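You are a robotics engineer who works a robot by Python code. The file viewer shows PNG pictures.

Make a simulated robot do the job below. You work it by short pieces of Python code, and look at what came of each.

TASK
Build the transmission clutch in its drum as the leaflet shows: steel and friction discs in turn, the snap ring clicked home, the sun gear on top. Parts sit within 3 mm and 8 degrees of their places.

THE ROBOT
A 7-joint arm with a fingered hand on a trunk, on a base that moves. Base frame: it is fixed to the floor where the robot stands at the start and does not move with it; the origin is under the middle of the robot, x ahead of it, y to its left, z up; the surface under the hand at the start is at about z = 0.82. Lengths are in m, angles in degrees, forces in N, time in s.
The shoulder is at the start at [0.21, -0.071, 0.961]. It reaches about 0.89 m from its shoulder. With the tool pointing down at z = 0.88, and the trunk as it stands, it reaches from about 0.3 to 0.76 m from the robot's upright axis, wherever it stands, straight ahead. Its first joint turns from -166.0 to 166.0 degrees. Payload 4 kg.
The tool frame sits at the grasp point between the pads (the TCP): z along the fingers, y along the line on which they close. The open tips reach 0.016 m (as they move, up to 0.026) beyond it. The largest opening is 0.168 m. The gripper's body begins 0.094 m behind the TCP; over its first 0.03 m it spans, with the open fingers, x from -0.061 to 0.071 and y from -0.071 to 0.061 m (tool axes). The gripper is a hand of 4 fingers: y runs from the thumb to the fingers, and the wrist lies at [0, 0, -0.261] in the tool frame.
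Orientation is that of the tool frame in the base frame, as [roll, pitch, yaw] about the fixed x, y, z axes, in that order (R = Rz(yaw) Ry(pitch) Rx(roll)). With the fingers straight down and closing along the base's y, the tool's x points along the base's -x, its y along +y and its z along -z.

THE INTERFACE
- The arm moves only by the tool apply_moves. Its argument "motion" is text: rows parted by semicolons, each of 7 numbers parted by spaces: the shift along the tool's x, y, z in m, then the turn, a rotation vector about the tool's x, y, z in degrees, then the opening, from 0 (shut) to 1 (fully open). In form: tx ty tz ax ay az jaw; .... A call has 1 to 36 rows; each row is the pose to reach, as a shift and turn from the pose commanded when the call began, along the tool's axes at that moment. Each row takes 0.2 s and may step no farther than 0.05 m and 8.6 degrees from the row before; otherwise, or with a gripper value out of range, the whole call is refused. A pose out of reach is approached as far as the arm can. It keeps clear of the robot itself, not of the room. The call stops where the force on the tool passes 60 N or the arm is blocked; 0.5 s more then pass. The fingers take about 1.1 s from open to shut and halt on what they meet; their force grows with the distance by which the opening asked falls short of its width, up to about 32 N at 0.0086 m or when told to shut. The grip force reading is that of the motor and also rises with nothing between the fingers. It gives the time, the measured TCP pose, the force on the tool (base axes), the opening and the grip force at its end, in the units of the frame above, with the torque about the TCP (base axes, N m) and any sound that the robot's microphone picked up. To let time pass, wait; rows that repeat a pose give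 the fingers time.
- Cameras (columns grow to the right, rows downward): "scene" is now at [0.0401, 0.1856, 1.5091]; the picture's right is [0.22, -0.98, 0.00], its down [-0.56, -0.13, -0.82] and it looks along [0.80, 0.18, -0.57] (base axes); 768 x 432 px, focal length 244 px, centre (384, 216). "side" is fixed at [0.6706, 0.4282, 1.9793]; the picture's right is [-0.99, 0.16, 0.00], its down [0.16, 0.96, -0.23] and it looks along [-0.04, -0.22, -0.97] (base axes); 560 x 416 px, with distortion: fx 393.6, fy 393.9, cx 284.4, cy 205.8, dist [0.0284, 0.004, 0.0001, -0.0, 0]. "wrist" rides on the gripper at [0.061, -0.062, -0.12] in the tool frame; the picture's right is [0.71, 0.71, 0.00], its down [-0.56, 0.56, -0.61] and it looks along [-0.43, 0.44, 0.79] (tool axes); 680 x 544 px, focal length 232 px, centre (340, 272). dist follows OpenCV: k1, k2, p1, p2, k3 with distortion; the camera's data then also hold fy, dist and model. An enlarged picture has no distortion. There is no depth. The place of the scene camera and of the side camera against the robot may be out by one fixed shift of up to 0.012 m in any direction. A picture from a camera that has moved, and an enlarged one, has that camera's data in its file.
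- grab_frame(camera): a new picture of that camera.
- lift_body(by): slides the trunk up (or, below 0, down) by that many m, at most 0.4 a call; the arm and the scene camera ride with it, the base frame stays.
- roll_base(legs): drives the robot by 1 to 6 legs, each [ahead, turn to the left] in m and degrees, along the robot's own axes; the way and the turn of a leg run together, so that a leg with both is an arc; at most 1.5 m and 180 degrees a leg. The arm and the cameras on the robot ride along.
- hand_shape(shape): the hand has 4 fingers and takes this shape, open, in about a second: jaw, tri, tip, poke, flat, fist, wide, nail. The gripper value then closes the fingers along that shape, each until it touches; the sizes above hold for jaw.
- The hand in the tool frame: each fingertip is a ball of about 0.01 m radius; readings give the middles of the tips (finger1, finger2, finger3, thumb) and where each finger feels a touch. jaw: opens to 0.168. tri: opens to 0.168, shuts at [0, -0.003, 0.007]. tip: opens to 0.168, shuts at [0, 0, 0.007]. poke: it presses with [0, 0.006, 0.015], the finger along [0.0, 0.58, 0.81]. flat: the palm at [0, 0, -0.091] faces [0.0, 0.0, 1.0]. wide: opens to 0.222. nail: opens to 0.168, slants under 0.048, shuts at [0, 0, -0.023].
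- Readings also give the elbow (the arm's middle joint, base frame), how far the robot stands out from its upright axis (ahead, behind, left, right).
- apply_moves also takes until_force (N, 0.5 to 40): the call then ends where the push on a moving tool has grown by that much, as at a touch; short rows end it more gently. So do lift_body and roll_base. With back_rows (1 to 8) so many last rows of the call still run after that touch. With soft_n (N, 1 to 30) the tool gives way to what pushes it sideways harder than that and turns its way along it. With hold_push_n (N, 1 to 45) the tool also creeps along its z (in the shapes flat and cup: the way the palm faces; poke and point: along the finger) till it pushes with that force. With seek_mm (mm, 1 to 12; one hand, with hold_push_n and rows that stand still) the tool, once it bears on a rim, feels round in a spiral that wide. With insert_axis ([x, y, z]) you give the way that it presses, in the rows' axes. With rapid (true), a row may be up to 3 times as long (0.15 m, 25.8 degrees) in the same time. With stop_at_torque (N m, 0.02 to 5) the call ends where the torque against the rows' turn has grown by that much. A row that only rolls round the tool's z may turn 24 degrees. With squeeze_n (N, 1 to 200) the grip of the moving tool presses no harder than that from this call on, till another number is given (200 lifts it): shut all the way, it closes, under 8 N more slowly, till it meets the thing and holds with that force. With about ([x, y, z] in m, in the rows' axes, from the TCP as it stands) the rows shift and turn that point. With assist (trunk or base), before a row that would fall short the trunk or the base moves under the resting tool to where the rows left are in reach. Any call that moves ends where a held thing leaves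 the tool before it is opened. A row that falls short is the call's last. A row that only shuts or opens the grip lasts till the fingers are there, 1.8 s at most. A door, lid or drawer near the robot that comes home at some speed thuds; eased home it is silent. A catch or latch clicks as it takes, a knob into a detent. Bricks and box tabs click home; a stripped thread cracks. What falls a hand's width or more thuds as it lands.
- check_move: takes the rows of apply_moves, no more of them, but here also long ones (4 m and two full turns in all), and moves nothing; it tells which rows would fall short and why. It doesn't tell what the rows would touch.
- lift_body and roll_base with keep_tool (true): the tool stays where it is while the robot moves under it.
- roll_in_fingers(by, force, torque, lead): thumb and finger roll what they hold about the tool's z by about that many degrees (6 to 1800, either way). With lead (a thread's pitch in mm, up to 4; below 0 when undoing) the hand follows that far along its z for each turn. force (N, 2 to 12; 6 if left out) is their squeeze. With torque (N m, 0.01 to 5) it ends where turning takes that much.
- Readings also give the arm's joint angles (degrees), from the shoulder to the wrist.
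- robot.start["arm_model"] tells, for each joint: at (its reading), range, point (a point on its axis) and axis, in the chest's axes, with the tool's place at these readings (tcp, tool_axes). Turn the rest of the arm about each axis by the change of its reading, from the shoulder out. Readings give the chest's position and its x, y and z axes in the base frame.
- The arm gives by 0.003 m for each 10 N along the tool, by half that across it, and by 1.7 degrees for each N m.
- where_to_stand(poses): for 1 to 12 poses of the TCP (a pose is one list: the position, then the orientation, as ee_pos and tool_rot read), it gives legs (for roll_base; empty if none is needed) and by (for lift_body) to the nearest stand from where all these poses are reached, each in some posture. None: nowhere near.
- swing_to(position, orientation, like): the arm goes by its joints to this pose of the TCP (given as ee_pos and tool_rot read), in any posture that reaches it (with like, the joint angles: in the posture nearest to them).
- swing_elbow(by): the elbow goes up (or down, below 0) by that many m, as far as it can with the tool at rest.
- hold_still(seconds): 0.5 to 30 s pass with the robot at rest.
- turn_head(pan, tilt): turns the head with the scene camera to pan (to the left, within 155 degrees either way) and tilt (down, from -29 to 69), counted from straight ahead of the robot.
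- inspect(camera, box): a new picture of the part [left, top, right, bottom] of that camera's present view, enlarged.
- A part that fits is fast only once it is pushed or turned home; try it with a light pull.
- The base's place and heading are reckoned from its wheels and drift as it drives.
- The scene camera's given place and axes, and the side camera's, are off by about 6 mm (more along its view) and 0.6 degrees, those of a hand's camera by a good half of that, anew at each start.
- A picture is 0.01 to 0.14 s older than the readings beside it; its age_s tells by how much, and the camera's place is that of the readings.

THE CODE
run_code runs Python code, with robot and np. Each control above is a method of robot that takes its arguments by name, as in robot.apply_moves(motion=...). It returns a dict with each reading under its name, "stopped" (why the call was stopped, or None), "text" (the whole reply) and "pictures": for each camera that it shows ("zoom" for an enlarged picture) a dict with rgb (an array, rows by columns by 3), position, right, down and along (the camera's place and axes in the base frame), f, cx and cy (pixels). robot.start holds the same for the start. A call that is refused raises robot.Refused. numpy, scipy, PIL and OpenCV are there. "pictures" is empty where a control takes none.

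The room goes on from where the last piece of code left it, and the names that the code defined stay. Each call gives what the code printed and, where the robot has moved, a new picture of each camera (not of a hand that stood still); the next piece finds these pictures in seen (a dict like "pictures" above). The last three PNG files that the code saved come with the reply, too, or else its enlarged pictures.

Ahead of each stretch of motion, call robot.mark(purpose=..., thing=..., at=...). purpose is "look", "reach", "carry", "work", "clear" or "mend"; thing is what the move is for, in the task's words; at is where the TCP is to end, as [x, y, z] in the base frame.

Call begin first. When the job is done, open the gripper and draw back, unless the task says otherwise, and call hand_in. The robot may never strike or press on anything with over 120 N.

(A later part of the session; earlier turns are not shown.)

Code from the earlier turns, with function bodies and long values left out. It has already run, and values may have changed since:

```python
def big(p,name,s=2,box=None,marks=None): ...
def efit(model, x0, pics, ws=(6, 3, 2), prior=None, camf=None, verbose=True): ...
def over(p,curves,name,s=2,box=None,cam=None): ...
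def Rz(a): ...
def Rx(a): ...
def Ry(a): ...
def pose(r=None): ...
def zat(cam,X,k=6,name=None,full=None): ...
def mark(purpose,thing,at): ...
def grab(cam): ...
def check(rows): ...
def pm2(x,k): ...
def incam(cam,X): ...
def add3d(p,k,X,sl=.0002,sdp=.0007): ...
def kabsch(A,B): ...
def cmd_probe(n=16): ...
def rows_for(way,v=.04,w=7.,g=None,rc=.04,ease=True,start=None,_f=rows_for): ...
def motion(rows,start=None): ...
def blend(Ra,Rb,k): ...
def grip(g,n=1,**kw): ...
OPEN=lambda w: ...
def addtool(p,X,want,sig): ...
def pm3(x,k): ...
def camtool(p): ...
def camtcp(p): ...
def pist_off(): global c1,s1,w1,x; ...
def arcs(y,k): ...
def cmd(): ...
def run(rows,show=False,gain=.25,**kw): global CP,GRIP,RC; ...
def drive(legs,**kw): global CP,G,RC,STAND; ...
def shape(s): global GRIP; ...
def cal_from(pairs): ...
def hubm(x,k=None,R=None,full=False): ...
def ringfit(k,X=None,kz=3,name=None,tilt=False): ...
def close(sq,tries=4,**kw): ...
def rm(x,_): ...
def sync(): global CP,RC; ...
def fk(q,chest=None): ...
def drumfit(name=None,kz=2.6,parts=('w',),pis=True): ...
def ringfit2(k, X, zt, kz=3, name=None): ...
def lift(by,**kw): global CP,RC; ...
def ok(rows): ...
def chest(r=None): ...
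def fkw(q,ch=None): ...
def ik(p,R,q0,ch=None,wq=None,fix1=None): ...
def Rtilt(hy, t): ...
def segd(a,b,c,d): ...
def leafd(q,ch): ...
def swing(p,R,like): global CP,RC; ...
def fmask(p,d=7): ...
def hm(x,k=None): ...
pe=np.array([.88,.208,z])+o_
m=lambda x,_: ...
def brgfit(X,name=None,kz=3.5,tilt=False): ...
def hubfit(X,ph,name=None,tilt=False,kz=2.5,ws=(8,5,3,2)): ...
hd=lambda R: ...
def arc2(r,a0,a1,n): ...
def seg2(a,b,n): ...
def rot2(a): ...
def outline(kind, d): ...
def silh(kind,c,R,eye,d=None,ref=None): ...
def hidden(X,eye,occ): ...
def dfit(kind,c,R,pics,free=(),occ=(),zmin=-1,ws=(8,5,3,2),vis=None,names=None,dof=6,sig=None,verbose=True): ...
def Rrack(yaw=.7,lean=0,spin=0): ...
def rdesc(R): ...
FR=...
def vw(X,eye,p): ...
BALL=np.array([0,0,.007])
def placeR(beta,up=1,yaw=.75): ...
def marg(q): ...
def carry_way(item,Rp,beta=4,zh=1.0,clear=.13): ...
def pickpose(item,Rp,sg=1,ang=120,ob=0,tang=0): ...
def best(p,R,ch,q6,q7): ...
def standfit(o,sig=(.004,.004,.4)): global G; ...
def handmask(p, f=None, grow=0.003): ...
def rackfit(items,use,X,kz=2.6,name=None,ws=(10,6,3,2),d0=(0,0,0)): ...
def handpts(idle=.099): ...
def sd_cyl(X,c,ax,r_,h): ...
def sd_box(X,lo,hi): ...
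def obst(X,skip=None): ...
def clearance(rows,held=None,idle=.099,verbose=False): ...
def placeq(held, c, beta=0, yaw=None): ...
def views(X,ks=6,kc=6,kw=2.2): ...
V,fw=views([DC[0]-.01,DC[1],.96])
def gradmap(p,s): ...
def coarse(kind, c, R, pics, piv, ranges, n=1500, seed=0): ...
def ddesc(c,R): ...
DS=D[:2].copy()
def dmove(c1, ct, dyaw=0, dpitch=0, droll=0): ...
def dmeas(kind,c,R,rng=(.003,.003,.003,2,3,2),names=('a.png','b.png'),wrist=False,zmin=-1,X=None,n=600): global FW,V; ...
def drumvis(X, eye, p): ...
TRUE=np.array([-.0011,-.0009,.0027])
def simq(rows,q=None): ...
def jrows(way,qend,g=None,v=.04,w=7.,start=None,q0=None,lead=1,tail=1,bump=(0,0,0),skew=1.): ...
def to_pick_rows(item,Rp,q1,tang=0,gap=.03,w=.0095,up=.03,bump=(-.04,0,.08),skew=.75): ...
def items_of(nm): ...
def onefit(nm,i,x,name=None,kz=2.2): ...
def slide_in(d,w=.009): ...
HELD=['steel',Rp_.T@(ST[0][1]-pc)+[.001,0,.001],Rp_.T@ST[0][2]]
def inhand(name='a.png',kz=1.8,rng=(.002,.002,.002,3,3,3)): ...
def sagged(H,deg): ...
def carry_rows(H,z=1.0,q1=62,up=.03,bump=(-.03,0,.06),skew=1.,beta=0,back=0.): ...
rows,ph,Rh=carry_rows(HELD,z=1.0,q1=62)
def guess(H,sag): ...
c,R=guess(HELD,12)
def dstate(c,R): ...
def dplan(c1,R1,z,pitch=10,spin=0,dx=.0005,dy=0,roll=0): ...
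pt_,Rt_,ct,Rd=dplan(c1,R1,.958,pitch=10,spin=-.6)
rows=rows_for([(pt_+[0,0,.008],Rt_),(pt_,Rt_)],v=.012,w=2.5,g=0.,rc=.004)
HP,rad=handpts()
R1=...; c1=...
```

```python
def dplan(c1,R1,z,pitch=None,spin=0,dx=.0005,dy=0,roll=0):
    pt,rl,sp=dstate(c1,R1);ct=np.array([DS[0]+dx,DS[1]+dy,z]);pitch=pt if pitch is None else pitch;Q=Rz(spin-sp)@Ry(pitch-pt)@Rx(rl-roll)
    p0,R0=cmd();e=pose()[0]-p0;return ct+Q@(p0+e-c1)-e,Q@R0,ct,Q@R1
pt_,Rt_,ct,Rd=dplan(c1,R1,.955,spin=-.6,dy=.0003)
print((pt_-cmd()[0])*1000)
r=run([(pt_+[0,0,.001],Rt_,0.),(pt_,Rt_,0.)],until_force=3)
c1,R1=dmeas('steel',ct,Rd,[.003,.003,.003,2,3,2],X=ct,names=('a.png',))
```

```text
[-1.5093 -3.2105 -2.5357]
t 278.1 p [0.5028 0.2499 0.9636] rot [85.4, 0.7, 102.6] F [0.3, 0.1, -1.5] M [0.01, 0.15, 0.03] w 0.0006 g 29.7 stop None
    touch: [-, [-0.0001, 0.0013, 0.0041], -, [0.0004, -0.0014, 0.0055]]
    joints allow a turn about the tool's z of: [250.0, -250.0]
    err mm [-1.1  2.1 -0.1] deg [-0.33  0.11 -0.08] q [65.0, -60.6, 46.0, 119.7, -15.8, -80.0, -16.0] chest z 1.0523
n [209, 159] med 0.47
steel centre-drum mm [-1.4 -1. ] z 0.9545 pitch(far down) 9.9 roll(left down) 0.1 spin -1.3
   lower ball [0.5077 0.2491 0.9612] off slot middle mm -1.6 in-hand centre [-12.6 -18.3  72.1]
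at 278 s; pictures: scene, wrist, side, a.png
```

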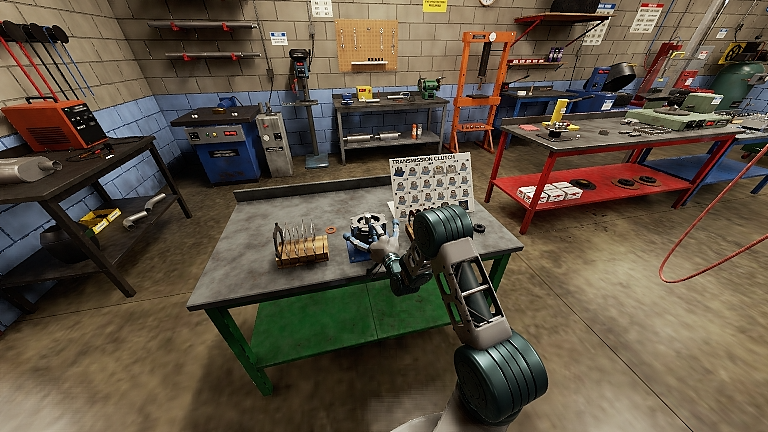

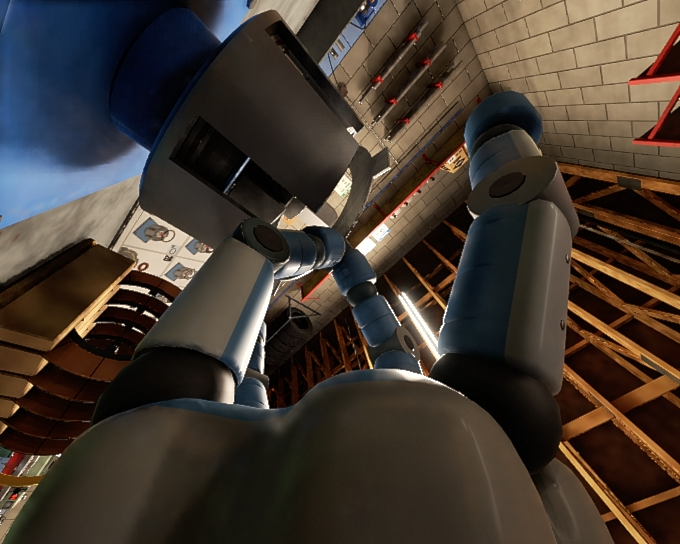

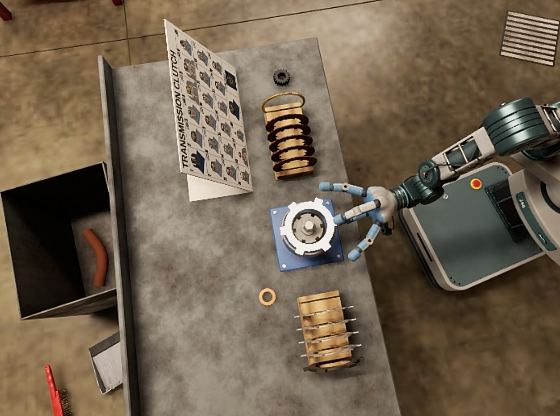

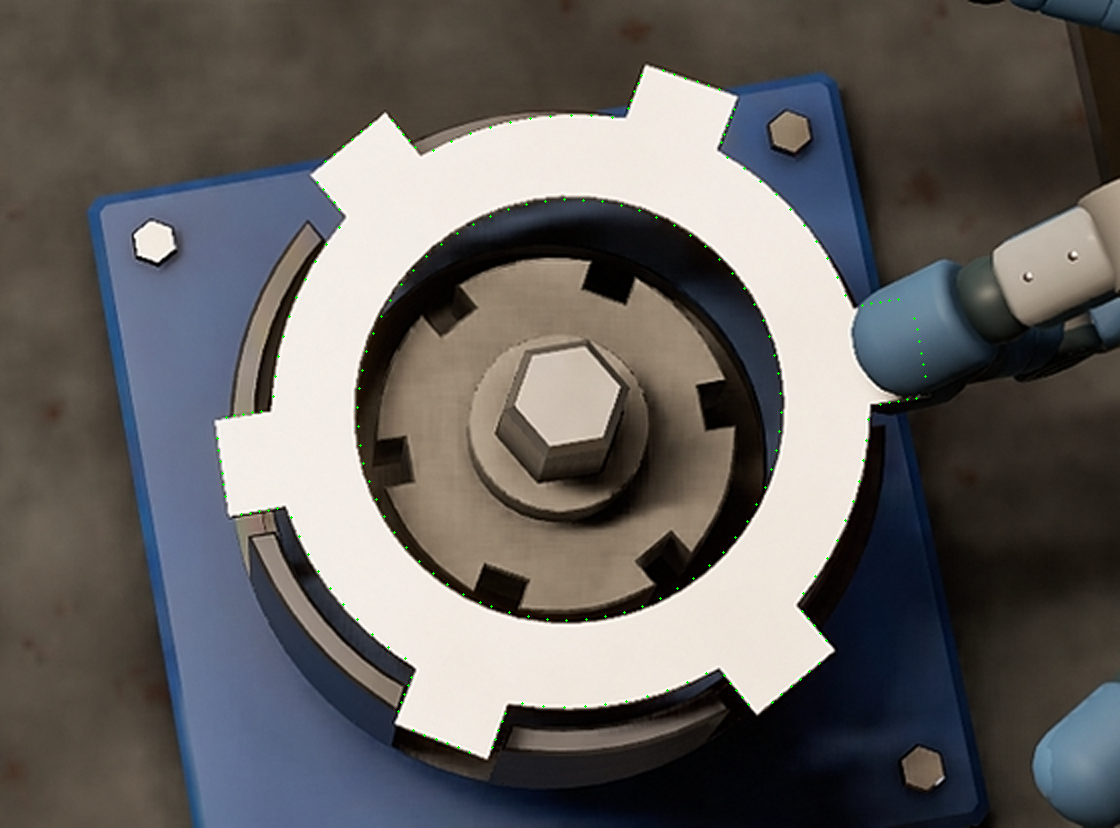

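```python
def dstep(dz,dx=0,dy=0,dspin=0,dpitch=0,droll=0,v=.004,uf=3,first=.3,c=None):
    c=c1 if c is None else c;p0,R0=cmd();piv=c-TRUE;Q=Rz(dspin)@Ry(dpitch)@Rx(-droll);b=piv+[dx,dy,0]+Q@(p0-piv);n=max(2,int(np.ceil(abs(dz)/v)));rows=[]
    for i in range(1,n+1):
        s=min(1,i/max(1,n*first));rows.append((p0+s*(b-p0)+[0,0,dz*i/n],blend(R0,Q@R0,s),0.))
    z0=pose()[0][2];r=run(rows,until_force=uf);return c+[dx,dy,pose()[0][2]-z0],Q
ct,Q=dstep(-.015,.0008,.0006,.5,v=.003)
c1,R1=dmeas('steel',ct,Q@R1,[.003,.003,.003,2,4,2],X=ct)
```

```text
t 279.6 p [0.5031 0.2494 0.9496] rot [85.1, 0.2, 103.1] F [0.2, 0.2, -1.2] M [-0.02, 0.09, 0.04] w 0.0006 g 29.7 stop None
    touch: [-, [0.0005, 0.0022, 0.0037], -, [0.0001, -0.0007, 0.006]]
    joints allow a turn about the tool's z of: [250.0, -250.0]
    err mm [-1.3  1.1  0.9] deg [ 0.3  -0.11 -0.06] q [68.8, -65.0, 50.0, 115.6, -15.3, -80.0, -15.1] chest z 1.0523
n [204, 158] med 0.44
steel centre-drum mm [-0.5  0.7] z 0.9408 pitch(far down) 10.2 roll(left down) -0.1 spin 0.2
   lower ball [0.5081 0.2498 0.9471] off slot middle mm -1.0 in-hand centre [-12.3 -18.   72.7]
at 280 s; pictures: scene, wrist, side, a.png, b.png
```

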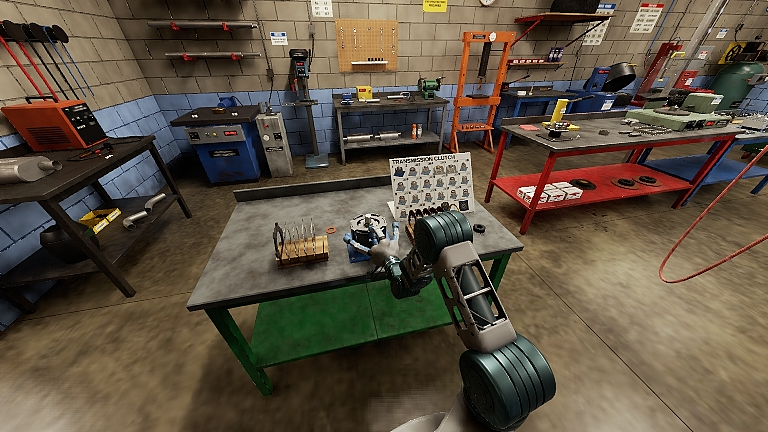

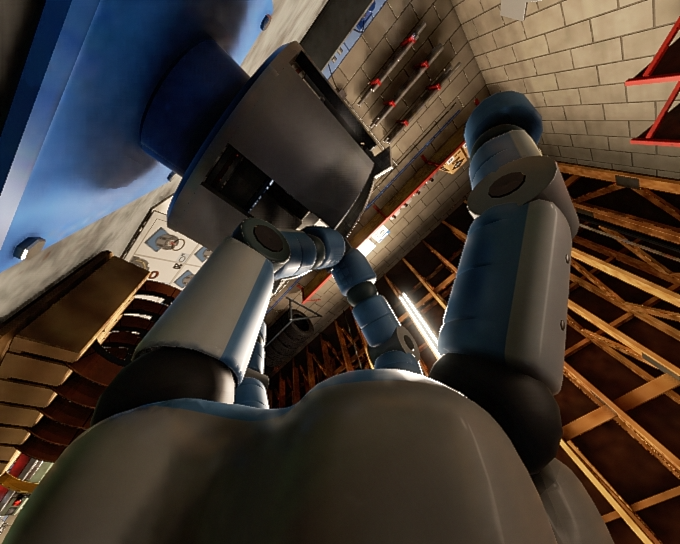

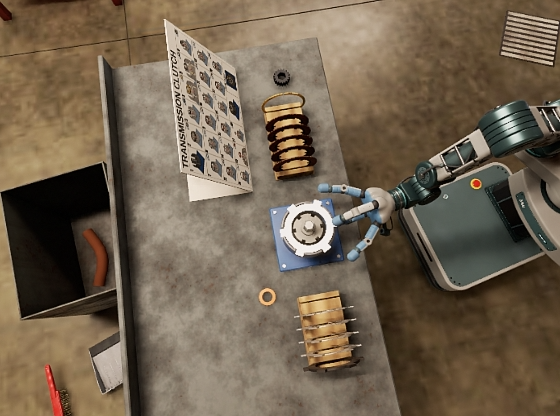

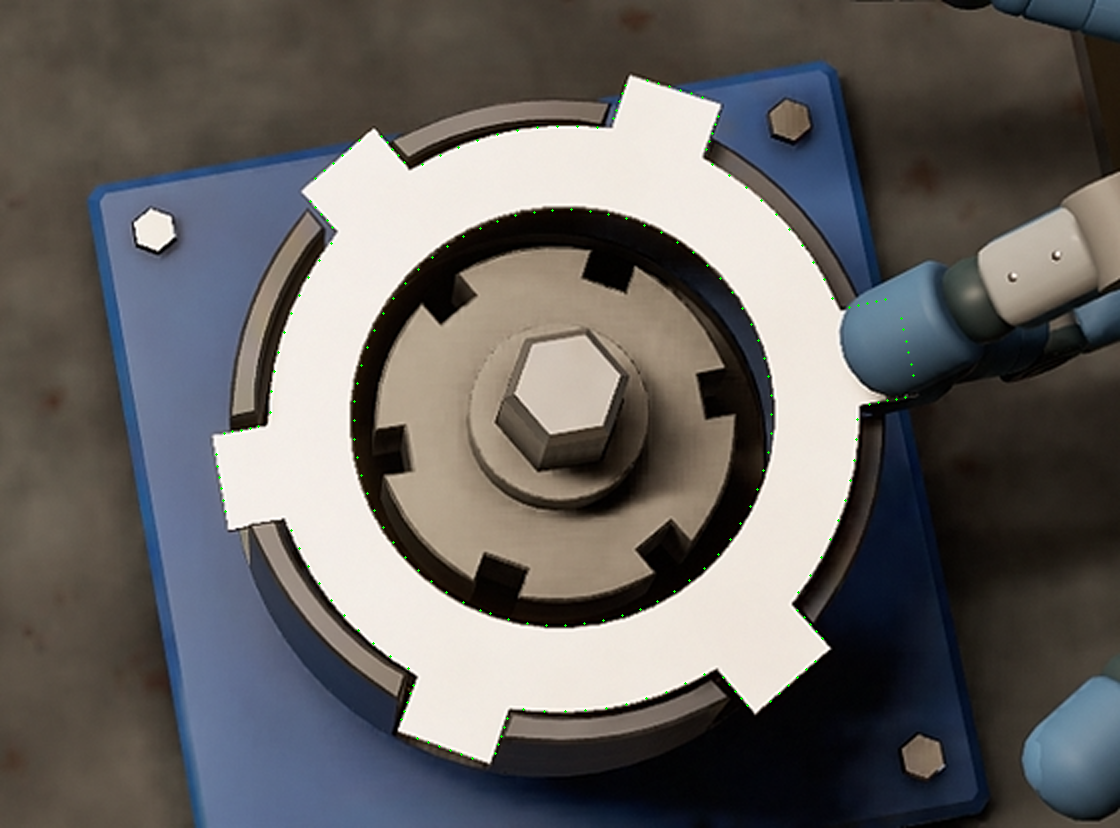

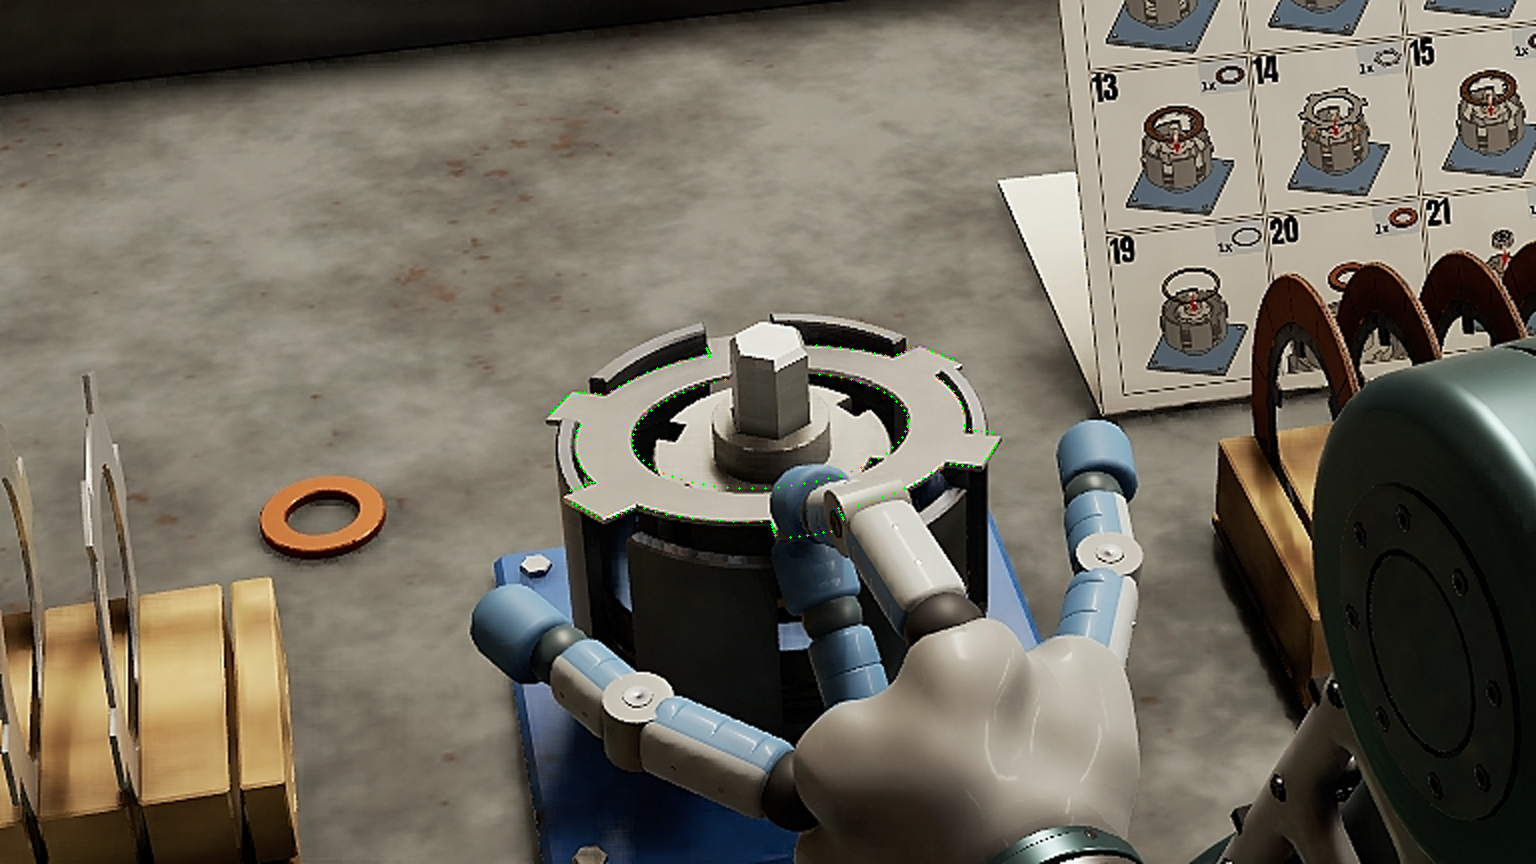

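```python
ct,Q=dstep(-.036,.0006,0,0,v=.004)
c1,R1=dmeas('steel',ct,Q@R1,[.003,.003,.003,2,4,2],X=ct)
```

```text
t 281.8 p [0.503  0.2498 0.9127] rot [85.1, 0.2, 103.1] F [-1.1, 0.1, -2.0] M [-0.03, 0.03, 0.02] w 0.0002 g 29.5 stop None
    touch: [-, [0.0001, 0.0013, 0.0039], -, [0.0004, -0.0014, 0.0061]]
    joints allow a turn about the tool's z of: [250.0, -250.0]
    err mm [-1.7  1.2 -0.2] deg [ 0.23 -0.08 -0.04] q [71.3, -68.3, 57.9, 109.9, -13.9, -82.4, -13.8] chest z 1.0523
n [167, 67] med 0.5
steel centre-drum mm [0.  0.5] z 0.9067 pitch(far down) 7.7 roll(left down) -0.1 spin -0.1
   lower ball [0.5078 0.2498 0.91  ] off slot middle mm -0.9 in-hand centre [-12.9 -16.   74.1]
at 282 s; pictures: scene, wrist, side, a.png, b.png
```

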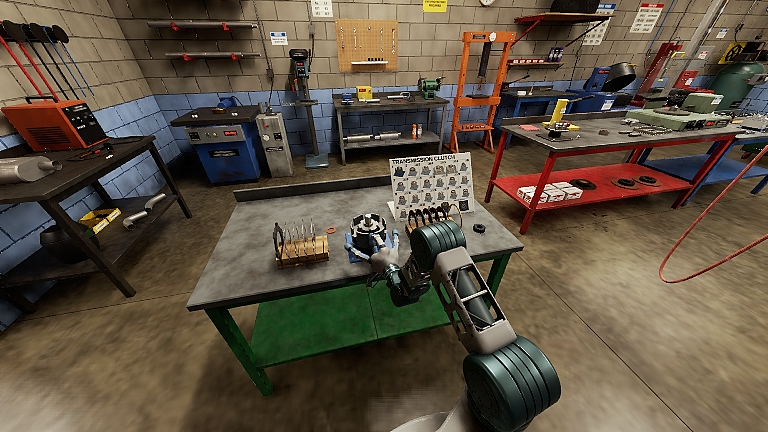

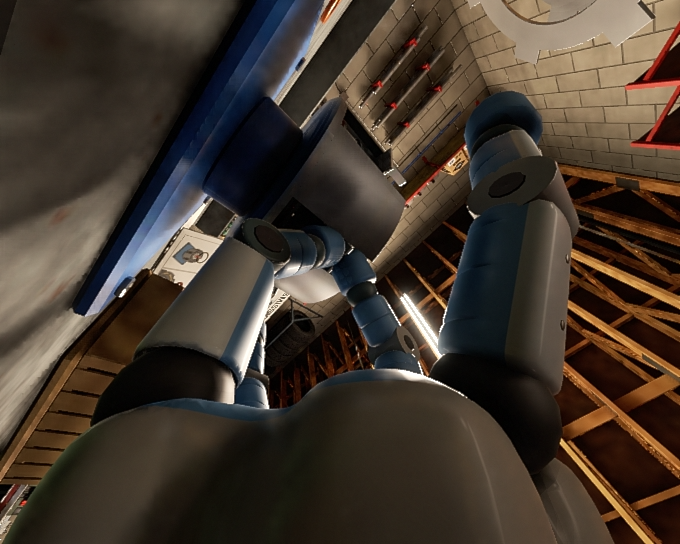

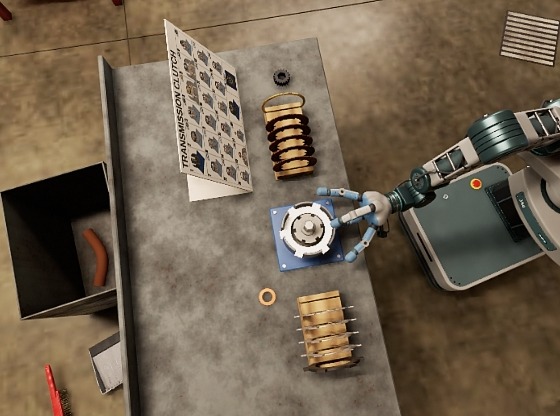

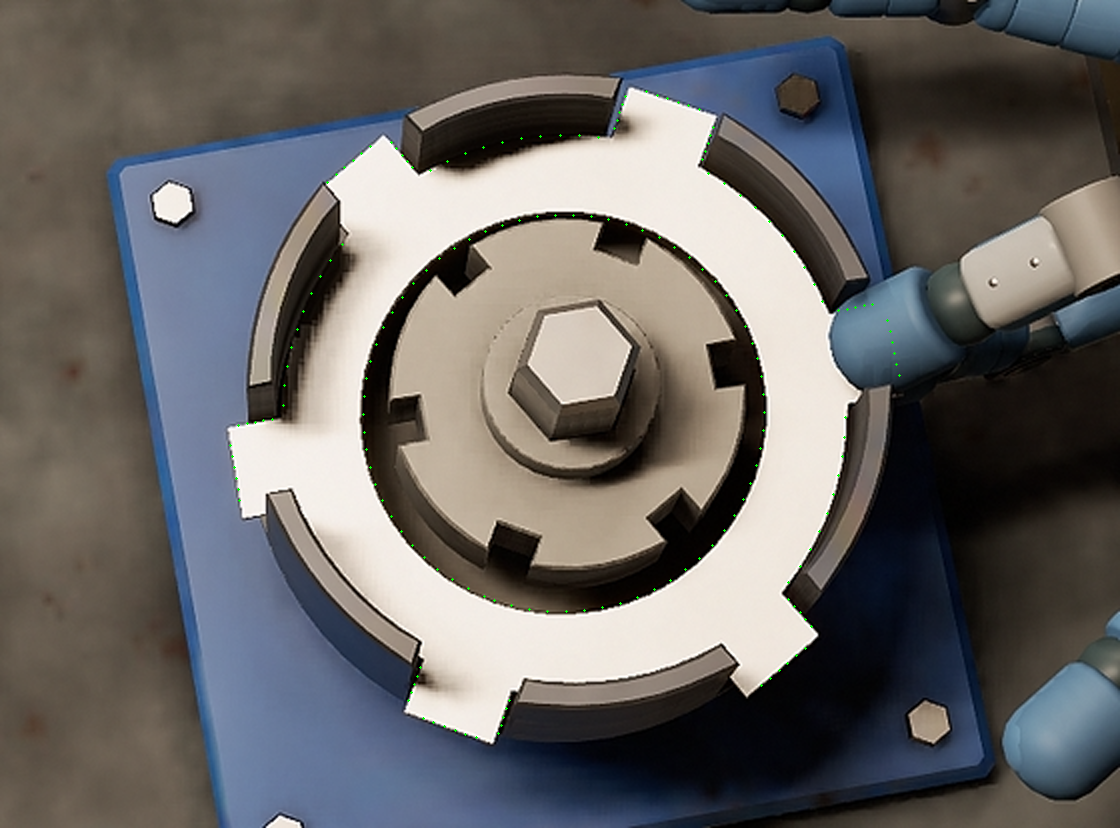

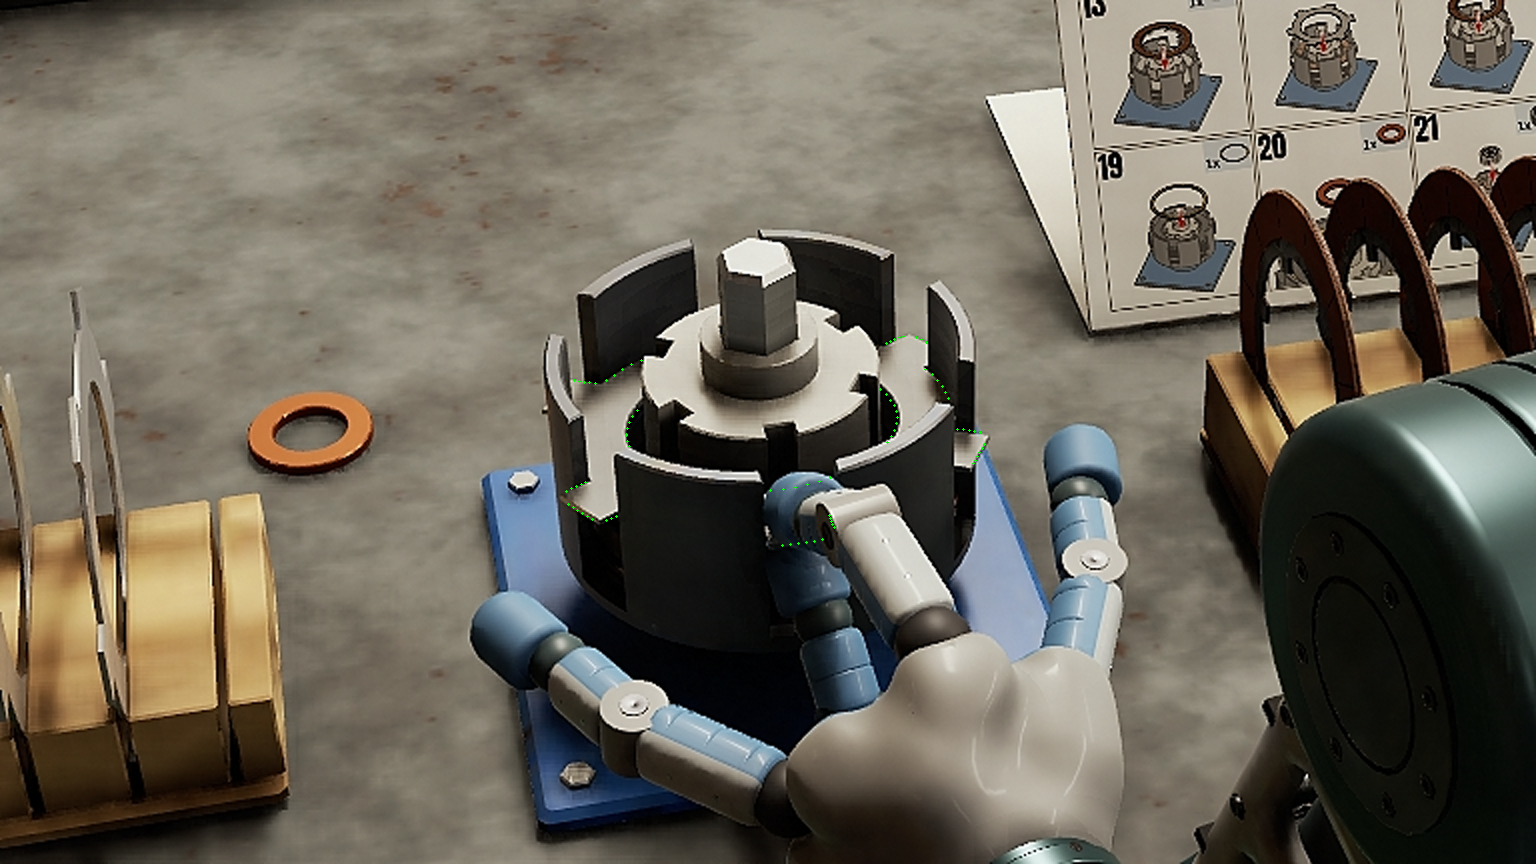

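```python
def release(up=.003,back=.04,w=.009):
    p0,R0=cmd();hz=np.r_[R0[:2,2],0];hz/=np.linalg.norm(hz);a=p0+[0,0,up];mark('clear','disc',a-back*hz)
    rows=[(p0+[0,0,up/2],R0,OPEN(w)),(a,R0,OPEN(w)),(a,R0,OPEN(w))]+[(a-s*back*hz,R0,OPEN(w)) for s in (.08,.2,.4,.65,.88,1)]
    return run(rows,show=True)
def lies(kind,z,spin=0):
    c,R=dmeas(kind,np.r_[DS,z],Rz(.75+spin),[.002,.002,.003,3,3,2],X=np.r_[DS,z],n=0);return c,R
def slotpic(name='c.png',z=.91,k=4,gam=.5):
    f=grab('wrist');w=zat('wrist',[DS[0]-.07,DS[1],z],k,full=f);v=dict(w);v['rgb']=(255*(np.asarray(w['rgb'])/255.)**gam).astype(np.uint8);big(v,name,1.5)
r=release()
c1,R1=lies('steel',.898);slotpic()
```

```text
t 284.0 p [0.4668 0.2405 0.9142] rot [85.1, 0.2, 103.1] F [1.0, -0.2, -0.6] M [-0.01, -0.01, -0.01] w 0.0097 g 0.1 stop None
    joints allow a turn about the tool's z of: [250.0, -220.0]
    err mm [ 1.7  0.2 -1.7] deg [ 0.17 -0.06 -0.03] q [77.4, -75.3, 55.8, 115.5, -12.7, -86.2, -12.8] chest z 1.0523
    tips [[0.1205, 0.0001, -0.01], [0.0004, 0.0134, 0.0056], [-0.1223, -0.0003, -0.0106], [-0.0004, -0.0139, 0.0068]]
n [165, 65] med 0.43
steel centre-drum mm [0.9 0.5] z 0.8986 pitch(far down) 0.8 roll(left down) -0.0 spin 0.1
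   lower ball [0.4733 0.2411 0.9054] off slot middle mm -2.2 in-hand centre [-11.7 -29.7 111.9]
at 284 s; pictures: scene, wrist, side, a.png, b.png, c.png
```

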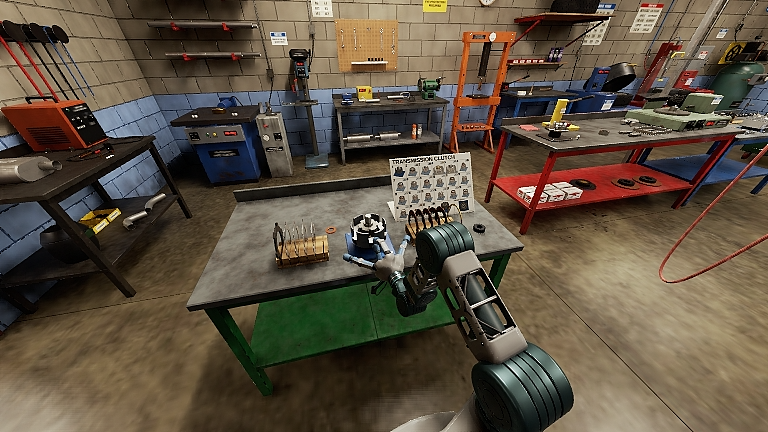

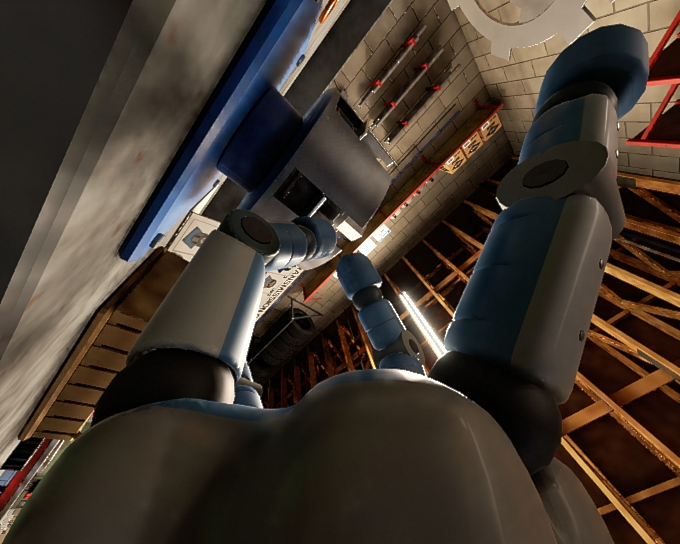

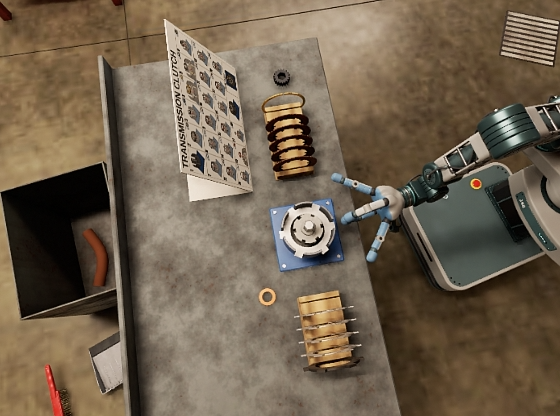

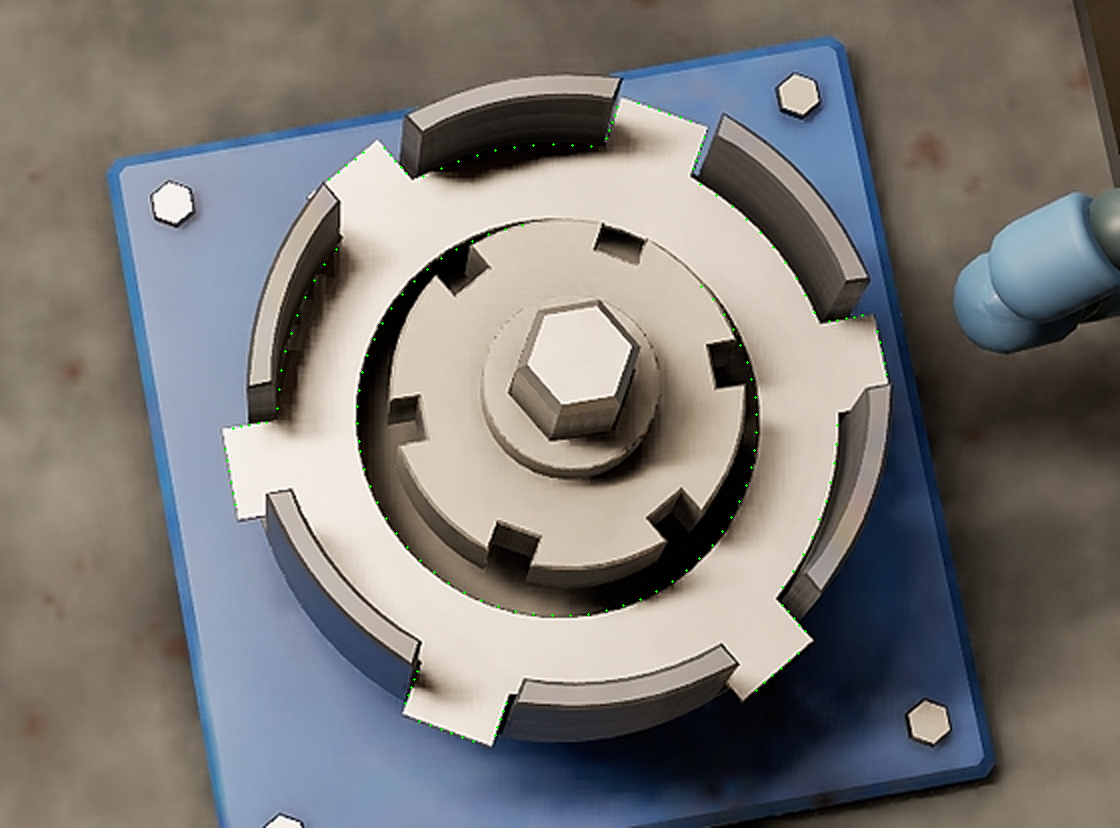

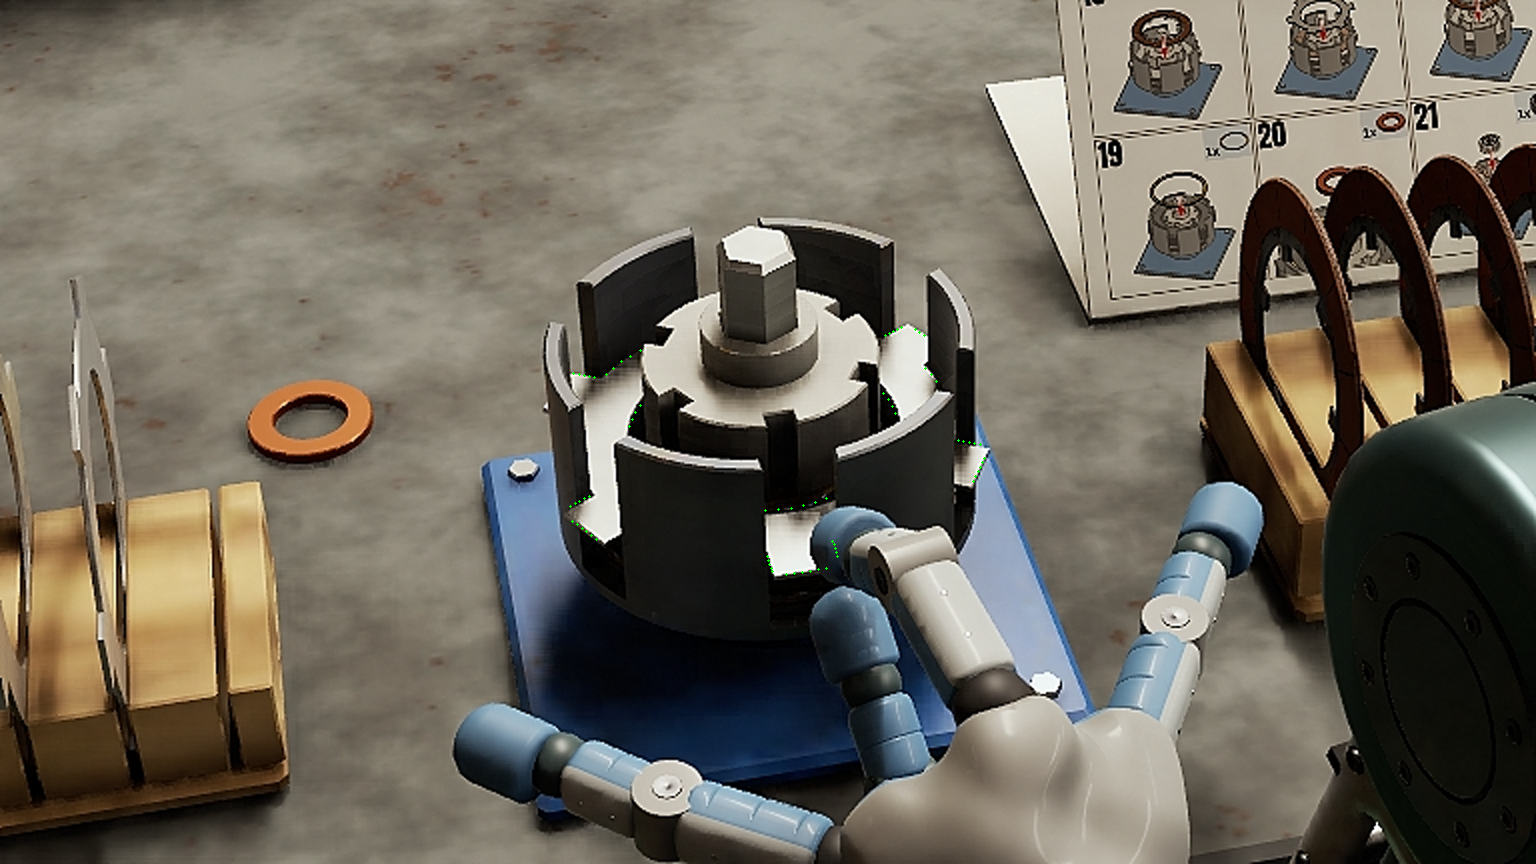

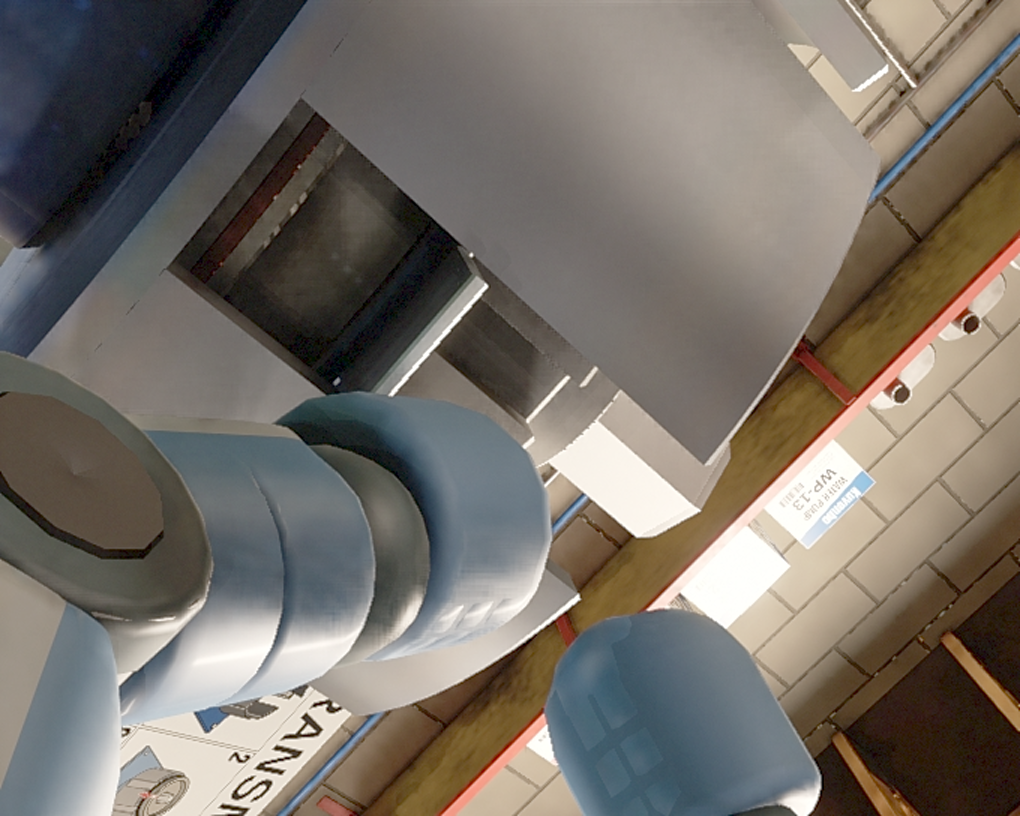

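```python
c,R,_=dfit('steel',c1,R1,V,ws=(4,3,2),vis=drumvis);print(ddesc(c,R))
for q1 in (0,15,30):
    rows,pc,Rp_=to_pick_rows(FR[0],.059,q1,tang=-.002,bump=(-.03,0,.08))
    print(q1,len(rows),pc);clearance(rows,idle=.124);Q=simq(rows)
print(ok(rows));print(np.array([r[0] for r in rows]).round(3))
H=['fric',Rp_.T@(FR[0][1]-pc),Rp_.T@FR[0][2]];ph,Rh=placeq(H,[DS[0],DS[1],.95]);b=ph+Rh@BALL;hz=Rh[:2,2];print('ball',b,'link at wall off slot middle',(b[1]+(DS[0]-.070-b[0])*hz[1]/hz[0]-(DS[1]-.0009))*1000)
```

```text
n [161, 66, 13] med 0.44
centre-drum mm [0.9 0.5] z 0.8988 pitch(far down) 1.0 roll(left down) -0.1 spin 0.1
0 19 [0.5488 0.0564 0.952 ]
drum26/1000 drum20/1000 drum23/1000 drum27/1000 F017/1000 F07/1000 F0-1/1000 F0-6/1000 F0-11/1000 F0-10/1000 F0-10/1000 F0-5/1000 F02/1000 F018/1000 F035/1000 F034/1000 F041/1000 F026/1000 F015/1000
sim end [ 50. -19.  24.  94. -12.  23.  81.] err 0.0000 min margin 20 max step 10.0
15 19 [0.5488 0.0564 0.952 ]
drum26/1000 drum23/1000 drum30/1000 drum35/1000 F025/1000 F015/1000 F07/1000 F01/1000 F0-1/1000 F0-1/1000 F03/1000 F010/1000 F021/1000 F036/1000 F038/1000 F037/1000 F042/1000 F026/1000 F015/1000
sim end [ 50. -20.  24.  94. -12.  23.  81.] err 0.0000 min margin 19 max step 9.0
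30 19 [0.5488 0.0564 0.952 ]
drum26/1000 drum26/1000 drum34/1000 drum41/1000 F035/1000 F026/1000 F019/1000 F014/1000 F012/1000 F013/1000 F017/1000 F025/1000 F035/1000 F047/1000 F041/1000 F040/1000 F042/1000 F026/1000 F015/1000
sim end [ 51. -21.  24.  94. -12.  23.  81.] err 0.0000 min margin 18 max step 10.0
True
[[0.462 0.24  0.936]
 [0.469 0.233 0.967]
 [0.482 0.223 0.988]
 [0.495 0.213 1.002]
 [0.508 0.201 1.012]
 [0.519 0.19  1.019]
 [0.529 0.177 1.023]
 [0.537 0.165 1.025]
 [0.543 0.152 1.026]
 [0.548 0.139 1.024]
 [0.55  0.126 1.022]
 [0.55  0.113 1.018]
 [0.547 0.101 1.014]
 [0.543 0.089 1.01 ]
 [0.535 0.078 1.006]
 [0.526 0.068 1.002]
 [0.514 0.059 0.999]
 [0.522 0.056 0.984]
 [0.53  0.056 0.975]]
ball [0.5196 0.253  0.95  ] link at wall off slot middle 0.04313787832233018
at 284 s; pictures: scene, wrist, side
```

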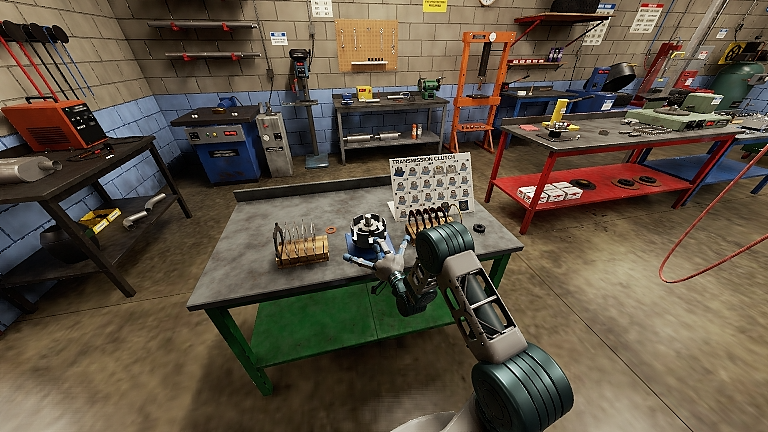

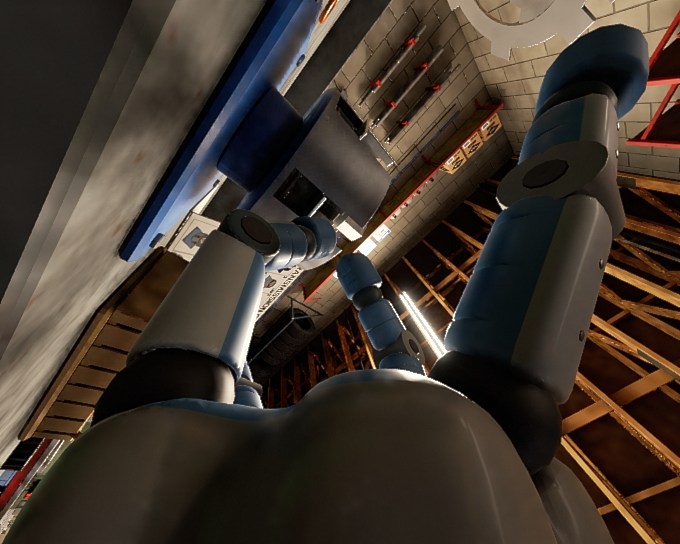

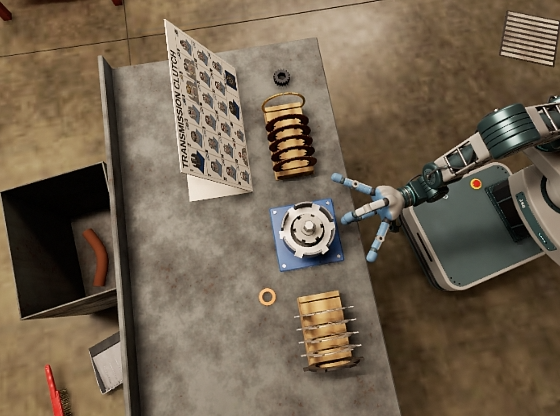

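```python
def slotz(name='c.png',k=4,gam=.5,zs=(.8975,.8997),ztop=.9388):
    f=grab('wrist');w=zat('wrist',[DS[0]-.07,DS[1],.91],k,full=f);v=dict(w);v['rgb']=(255*(np.asarray(w['rgb'])/255.)**gam).astype(np.uint8)
    Rr=Rz(.75);C=[]
    a=np.degrees(np.arcsin(.0125/.0729))
    for sg in (1,-1):
        P=Rr@np.array([-np.sqrt(.0729**2-.0125**2),sg*.0125,0])+np.r_[DS,0];C.append(np.array([P+[0,0,z] for z in np.linspace(.875,ztop-.001,30)]))
    for a0,a1 in ((125,169),(191,235)): C.append(np.array([np.r_[DS,ztop-.0005]+Rr@np.array([.0729*np.cos(t),.0729*np.sin(t),0]) for t in np.radians(np.linspace(a0,a1,25))]))
    return v,C,f
v,C,f=slotz();v=handmask(v,f);x=efit(lambda x,_:[Y+x for Y in C],-TRUE,[v],ws=(10,6,3,2),prior=lambda x:(x+TRUE)/.004);print(x)
Tb=[np.array([np.r_[DS+[.0009,.0005],z]+Rz(.85)@np.array([-.0779,y,0]) for y in np.linspace(-.0109,.0109,12)])+x for z in (.8975,.8997)]
over(v,[Y+x for Y in C]+Tb,'c.png',2)
```

```text
n [61] med 0.23
[ 0.0065 -0.0008  0.0002]
at 284 s; pictures: c.png
```

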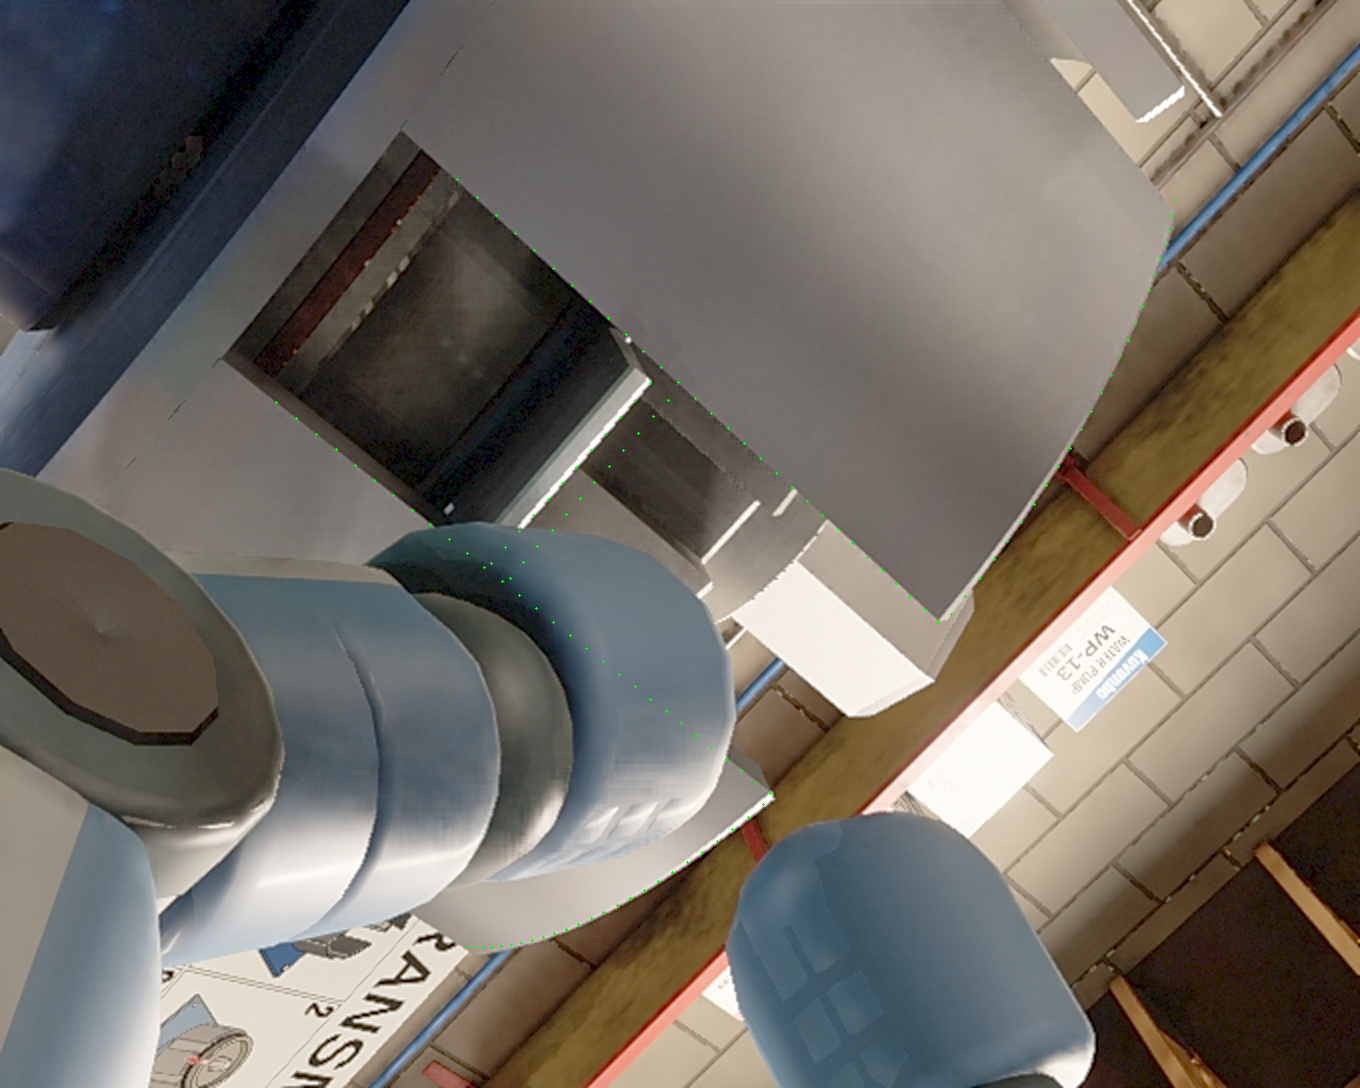

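```python
rows,pc,Rp_=to_pick_rows(FR[0],.059,48,tang=-.002,bump=(-.035,0,.08))
clearance(rows,idle=.124);Q=simq(rows)
if ok(rows):
    mark('reach','friction disc 1',pc);r=run(rows)
    x,P_,R_=rackfit(items_of('F'),[0,1,2],FR[0][1]+[-.01,-.02,.03],2.2,'a.png',ws=(14,9,5,3,2))
    print('target in tool mm',(R_.T@(pc+x-P_)*1000).round(1))
```

```text
drum27/1000 drum30/1000 drum39/1000 drum47/1000 F047/1000 F040/1000 F034/1000 F030/1000 F027/1000 F028/1000 F032/1000 F039/1000 F048/1000 F052/1000 F045/1000 F042/1000 F043/1000 F026/1000 F015/1000
sim end [ 52. -22.  24.  93. -12.  23.  81.] err 0.0000 min margin 16 max step 10.0
t 288.3 p [0.5283 0.0547 0.9759] rot [179.7, -39.8, 1.8] F [-0.2, -0.4, 0.9] M [-0.02, 0.01, 0.0] w 0.0093 g 0.1 stop None
    joints allow a turn about the tool's z of: [90.0, -250.0]
    err mm [-1.2 -1.5  1. ] deg [-0.23  0.2  -0.11] q [44.8, -12.2, 23.1, 95.3, -13.4, 22.9, 79.7] chest z 1.0523
n [211] med 0.38
rack shift mm [2.2 0.8 1.9] tcp(cam) [0.5286 0.0553 0.9749]
target in tool mm [ 3.8 -1.8 30.5]
at 288 s; pictures: scene, wrist, side, a.png
```

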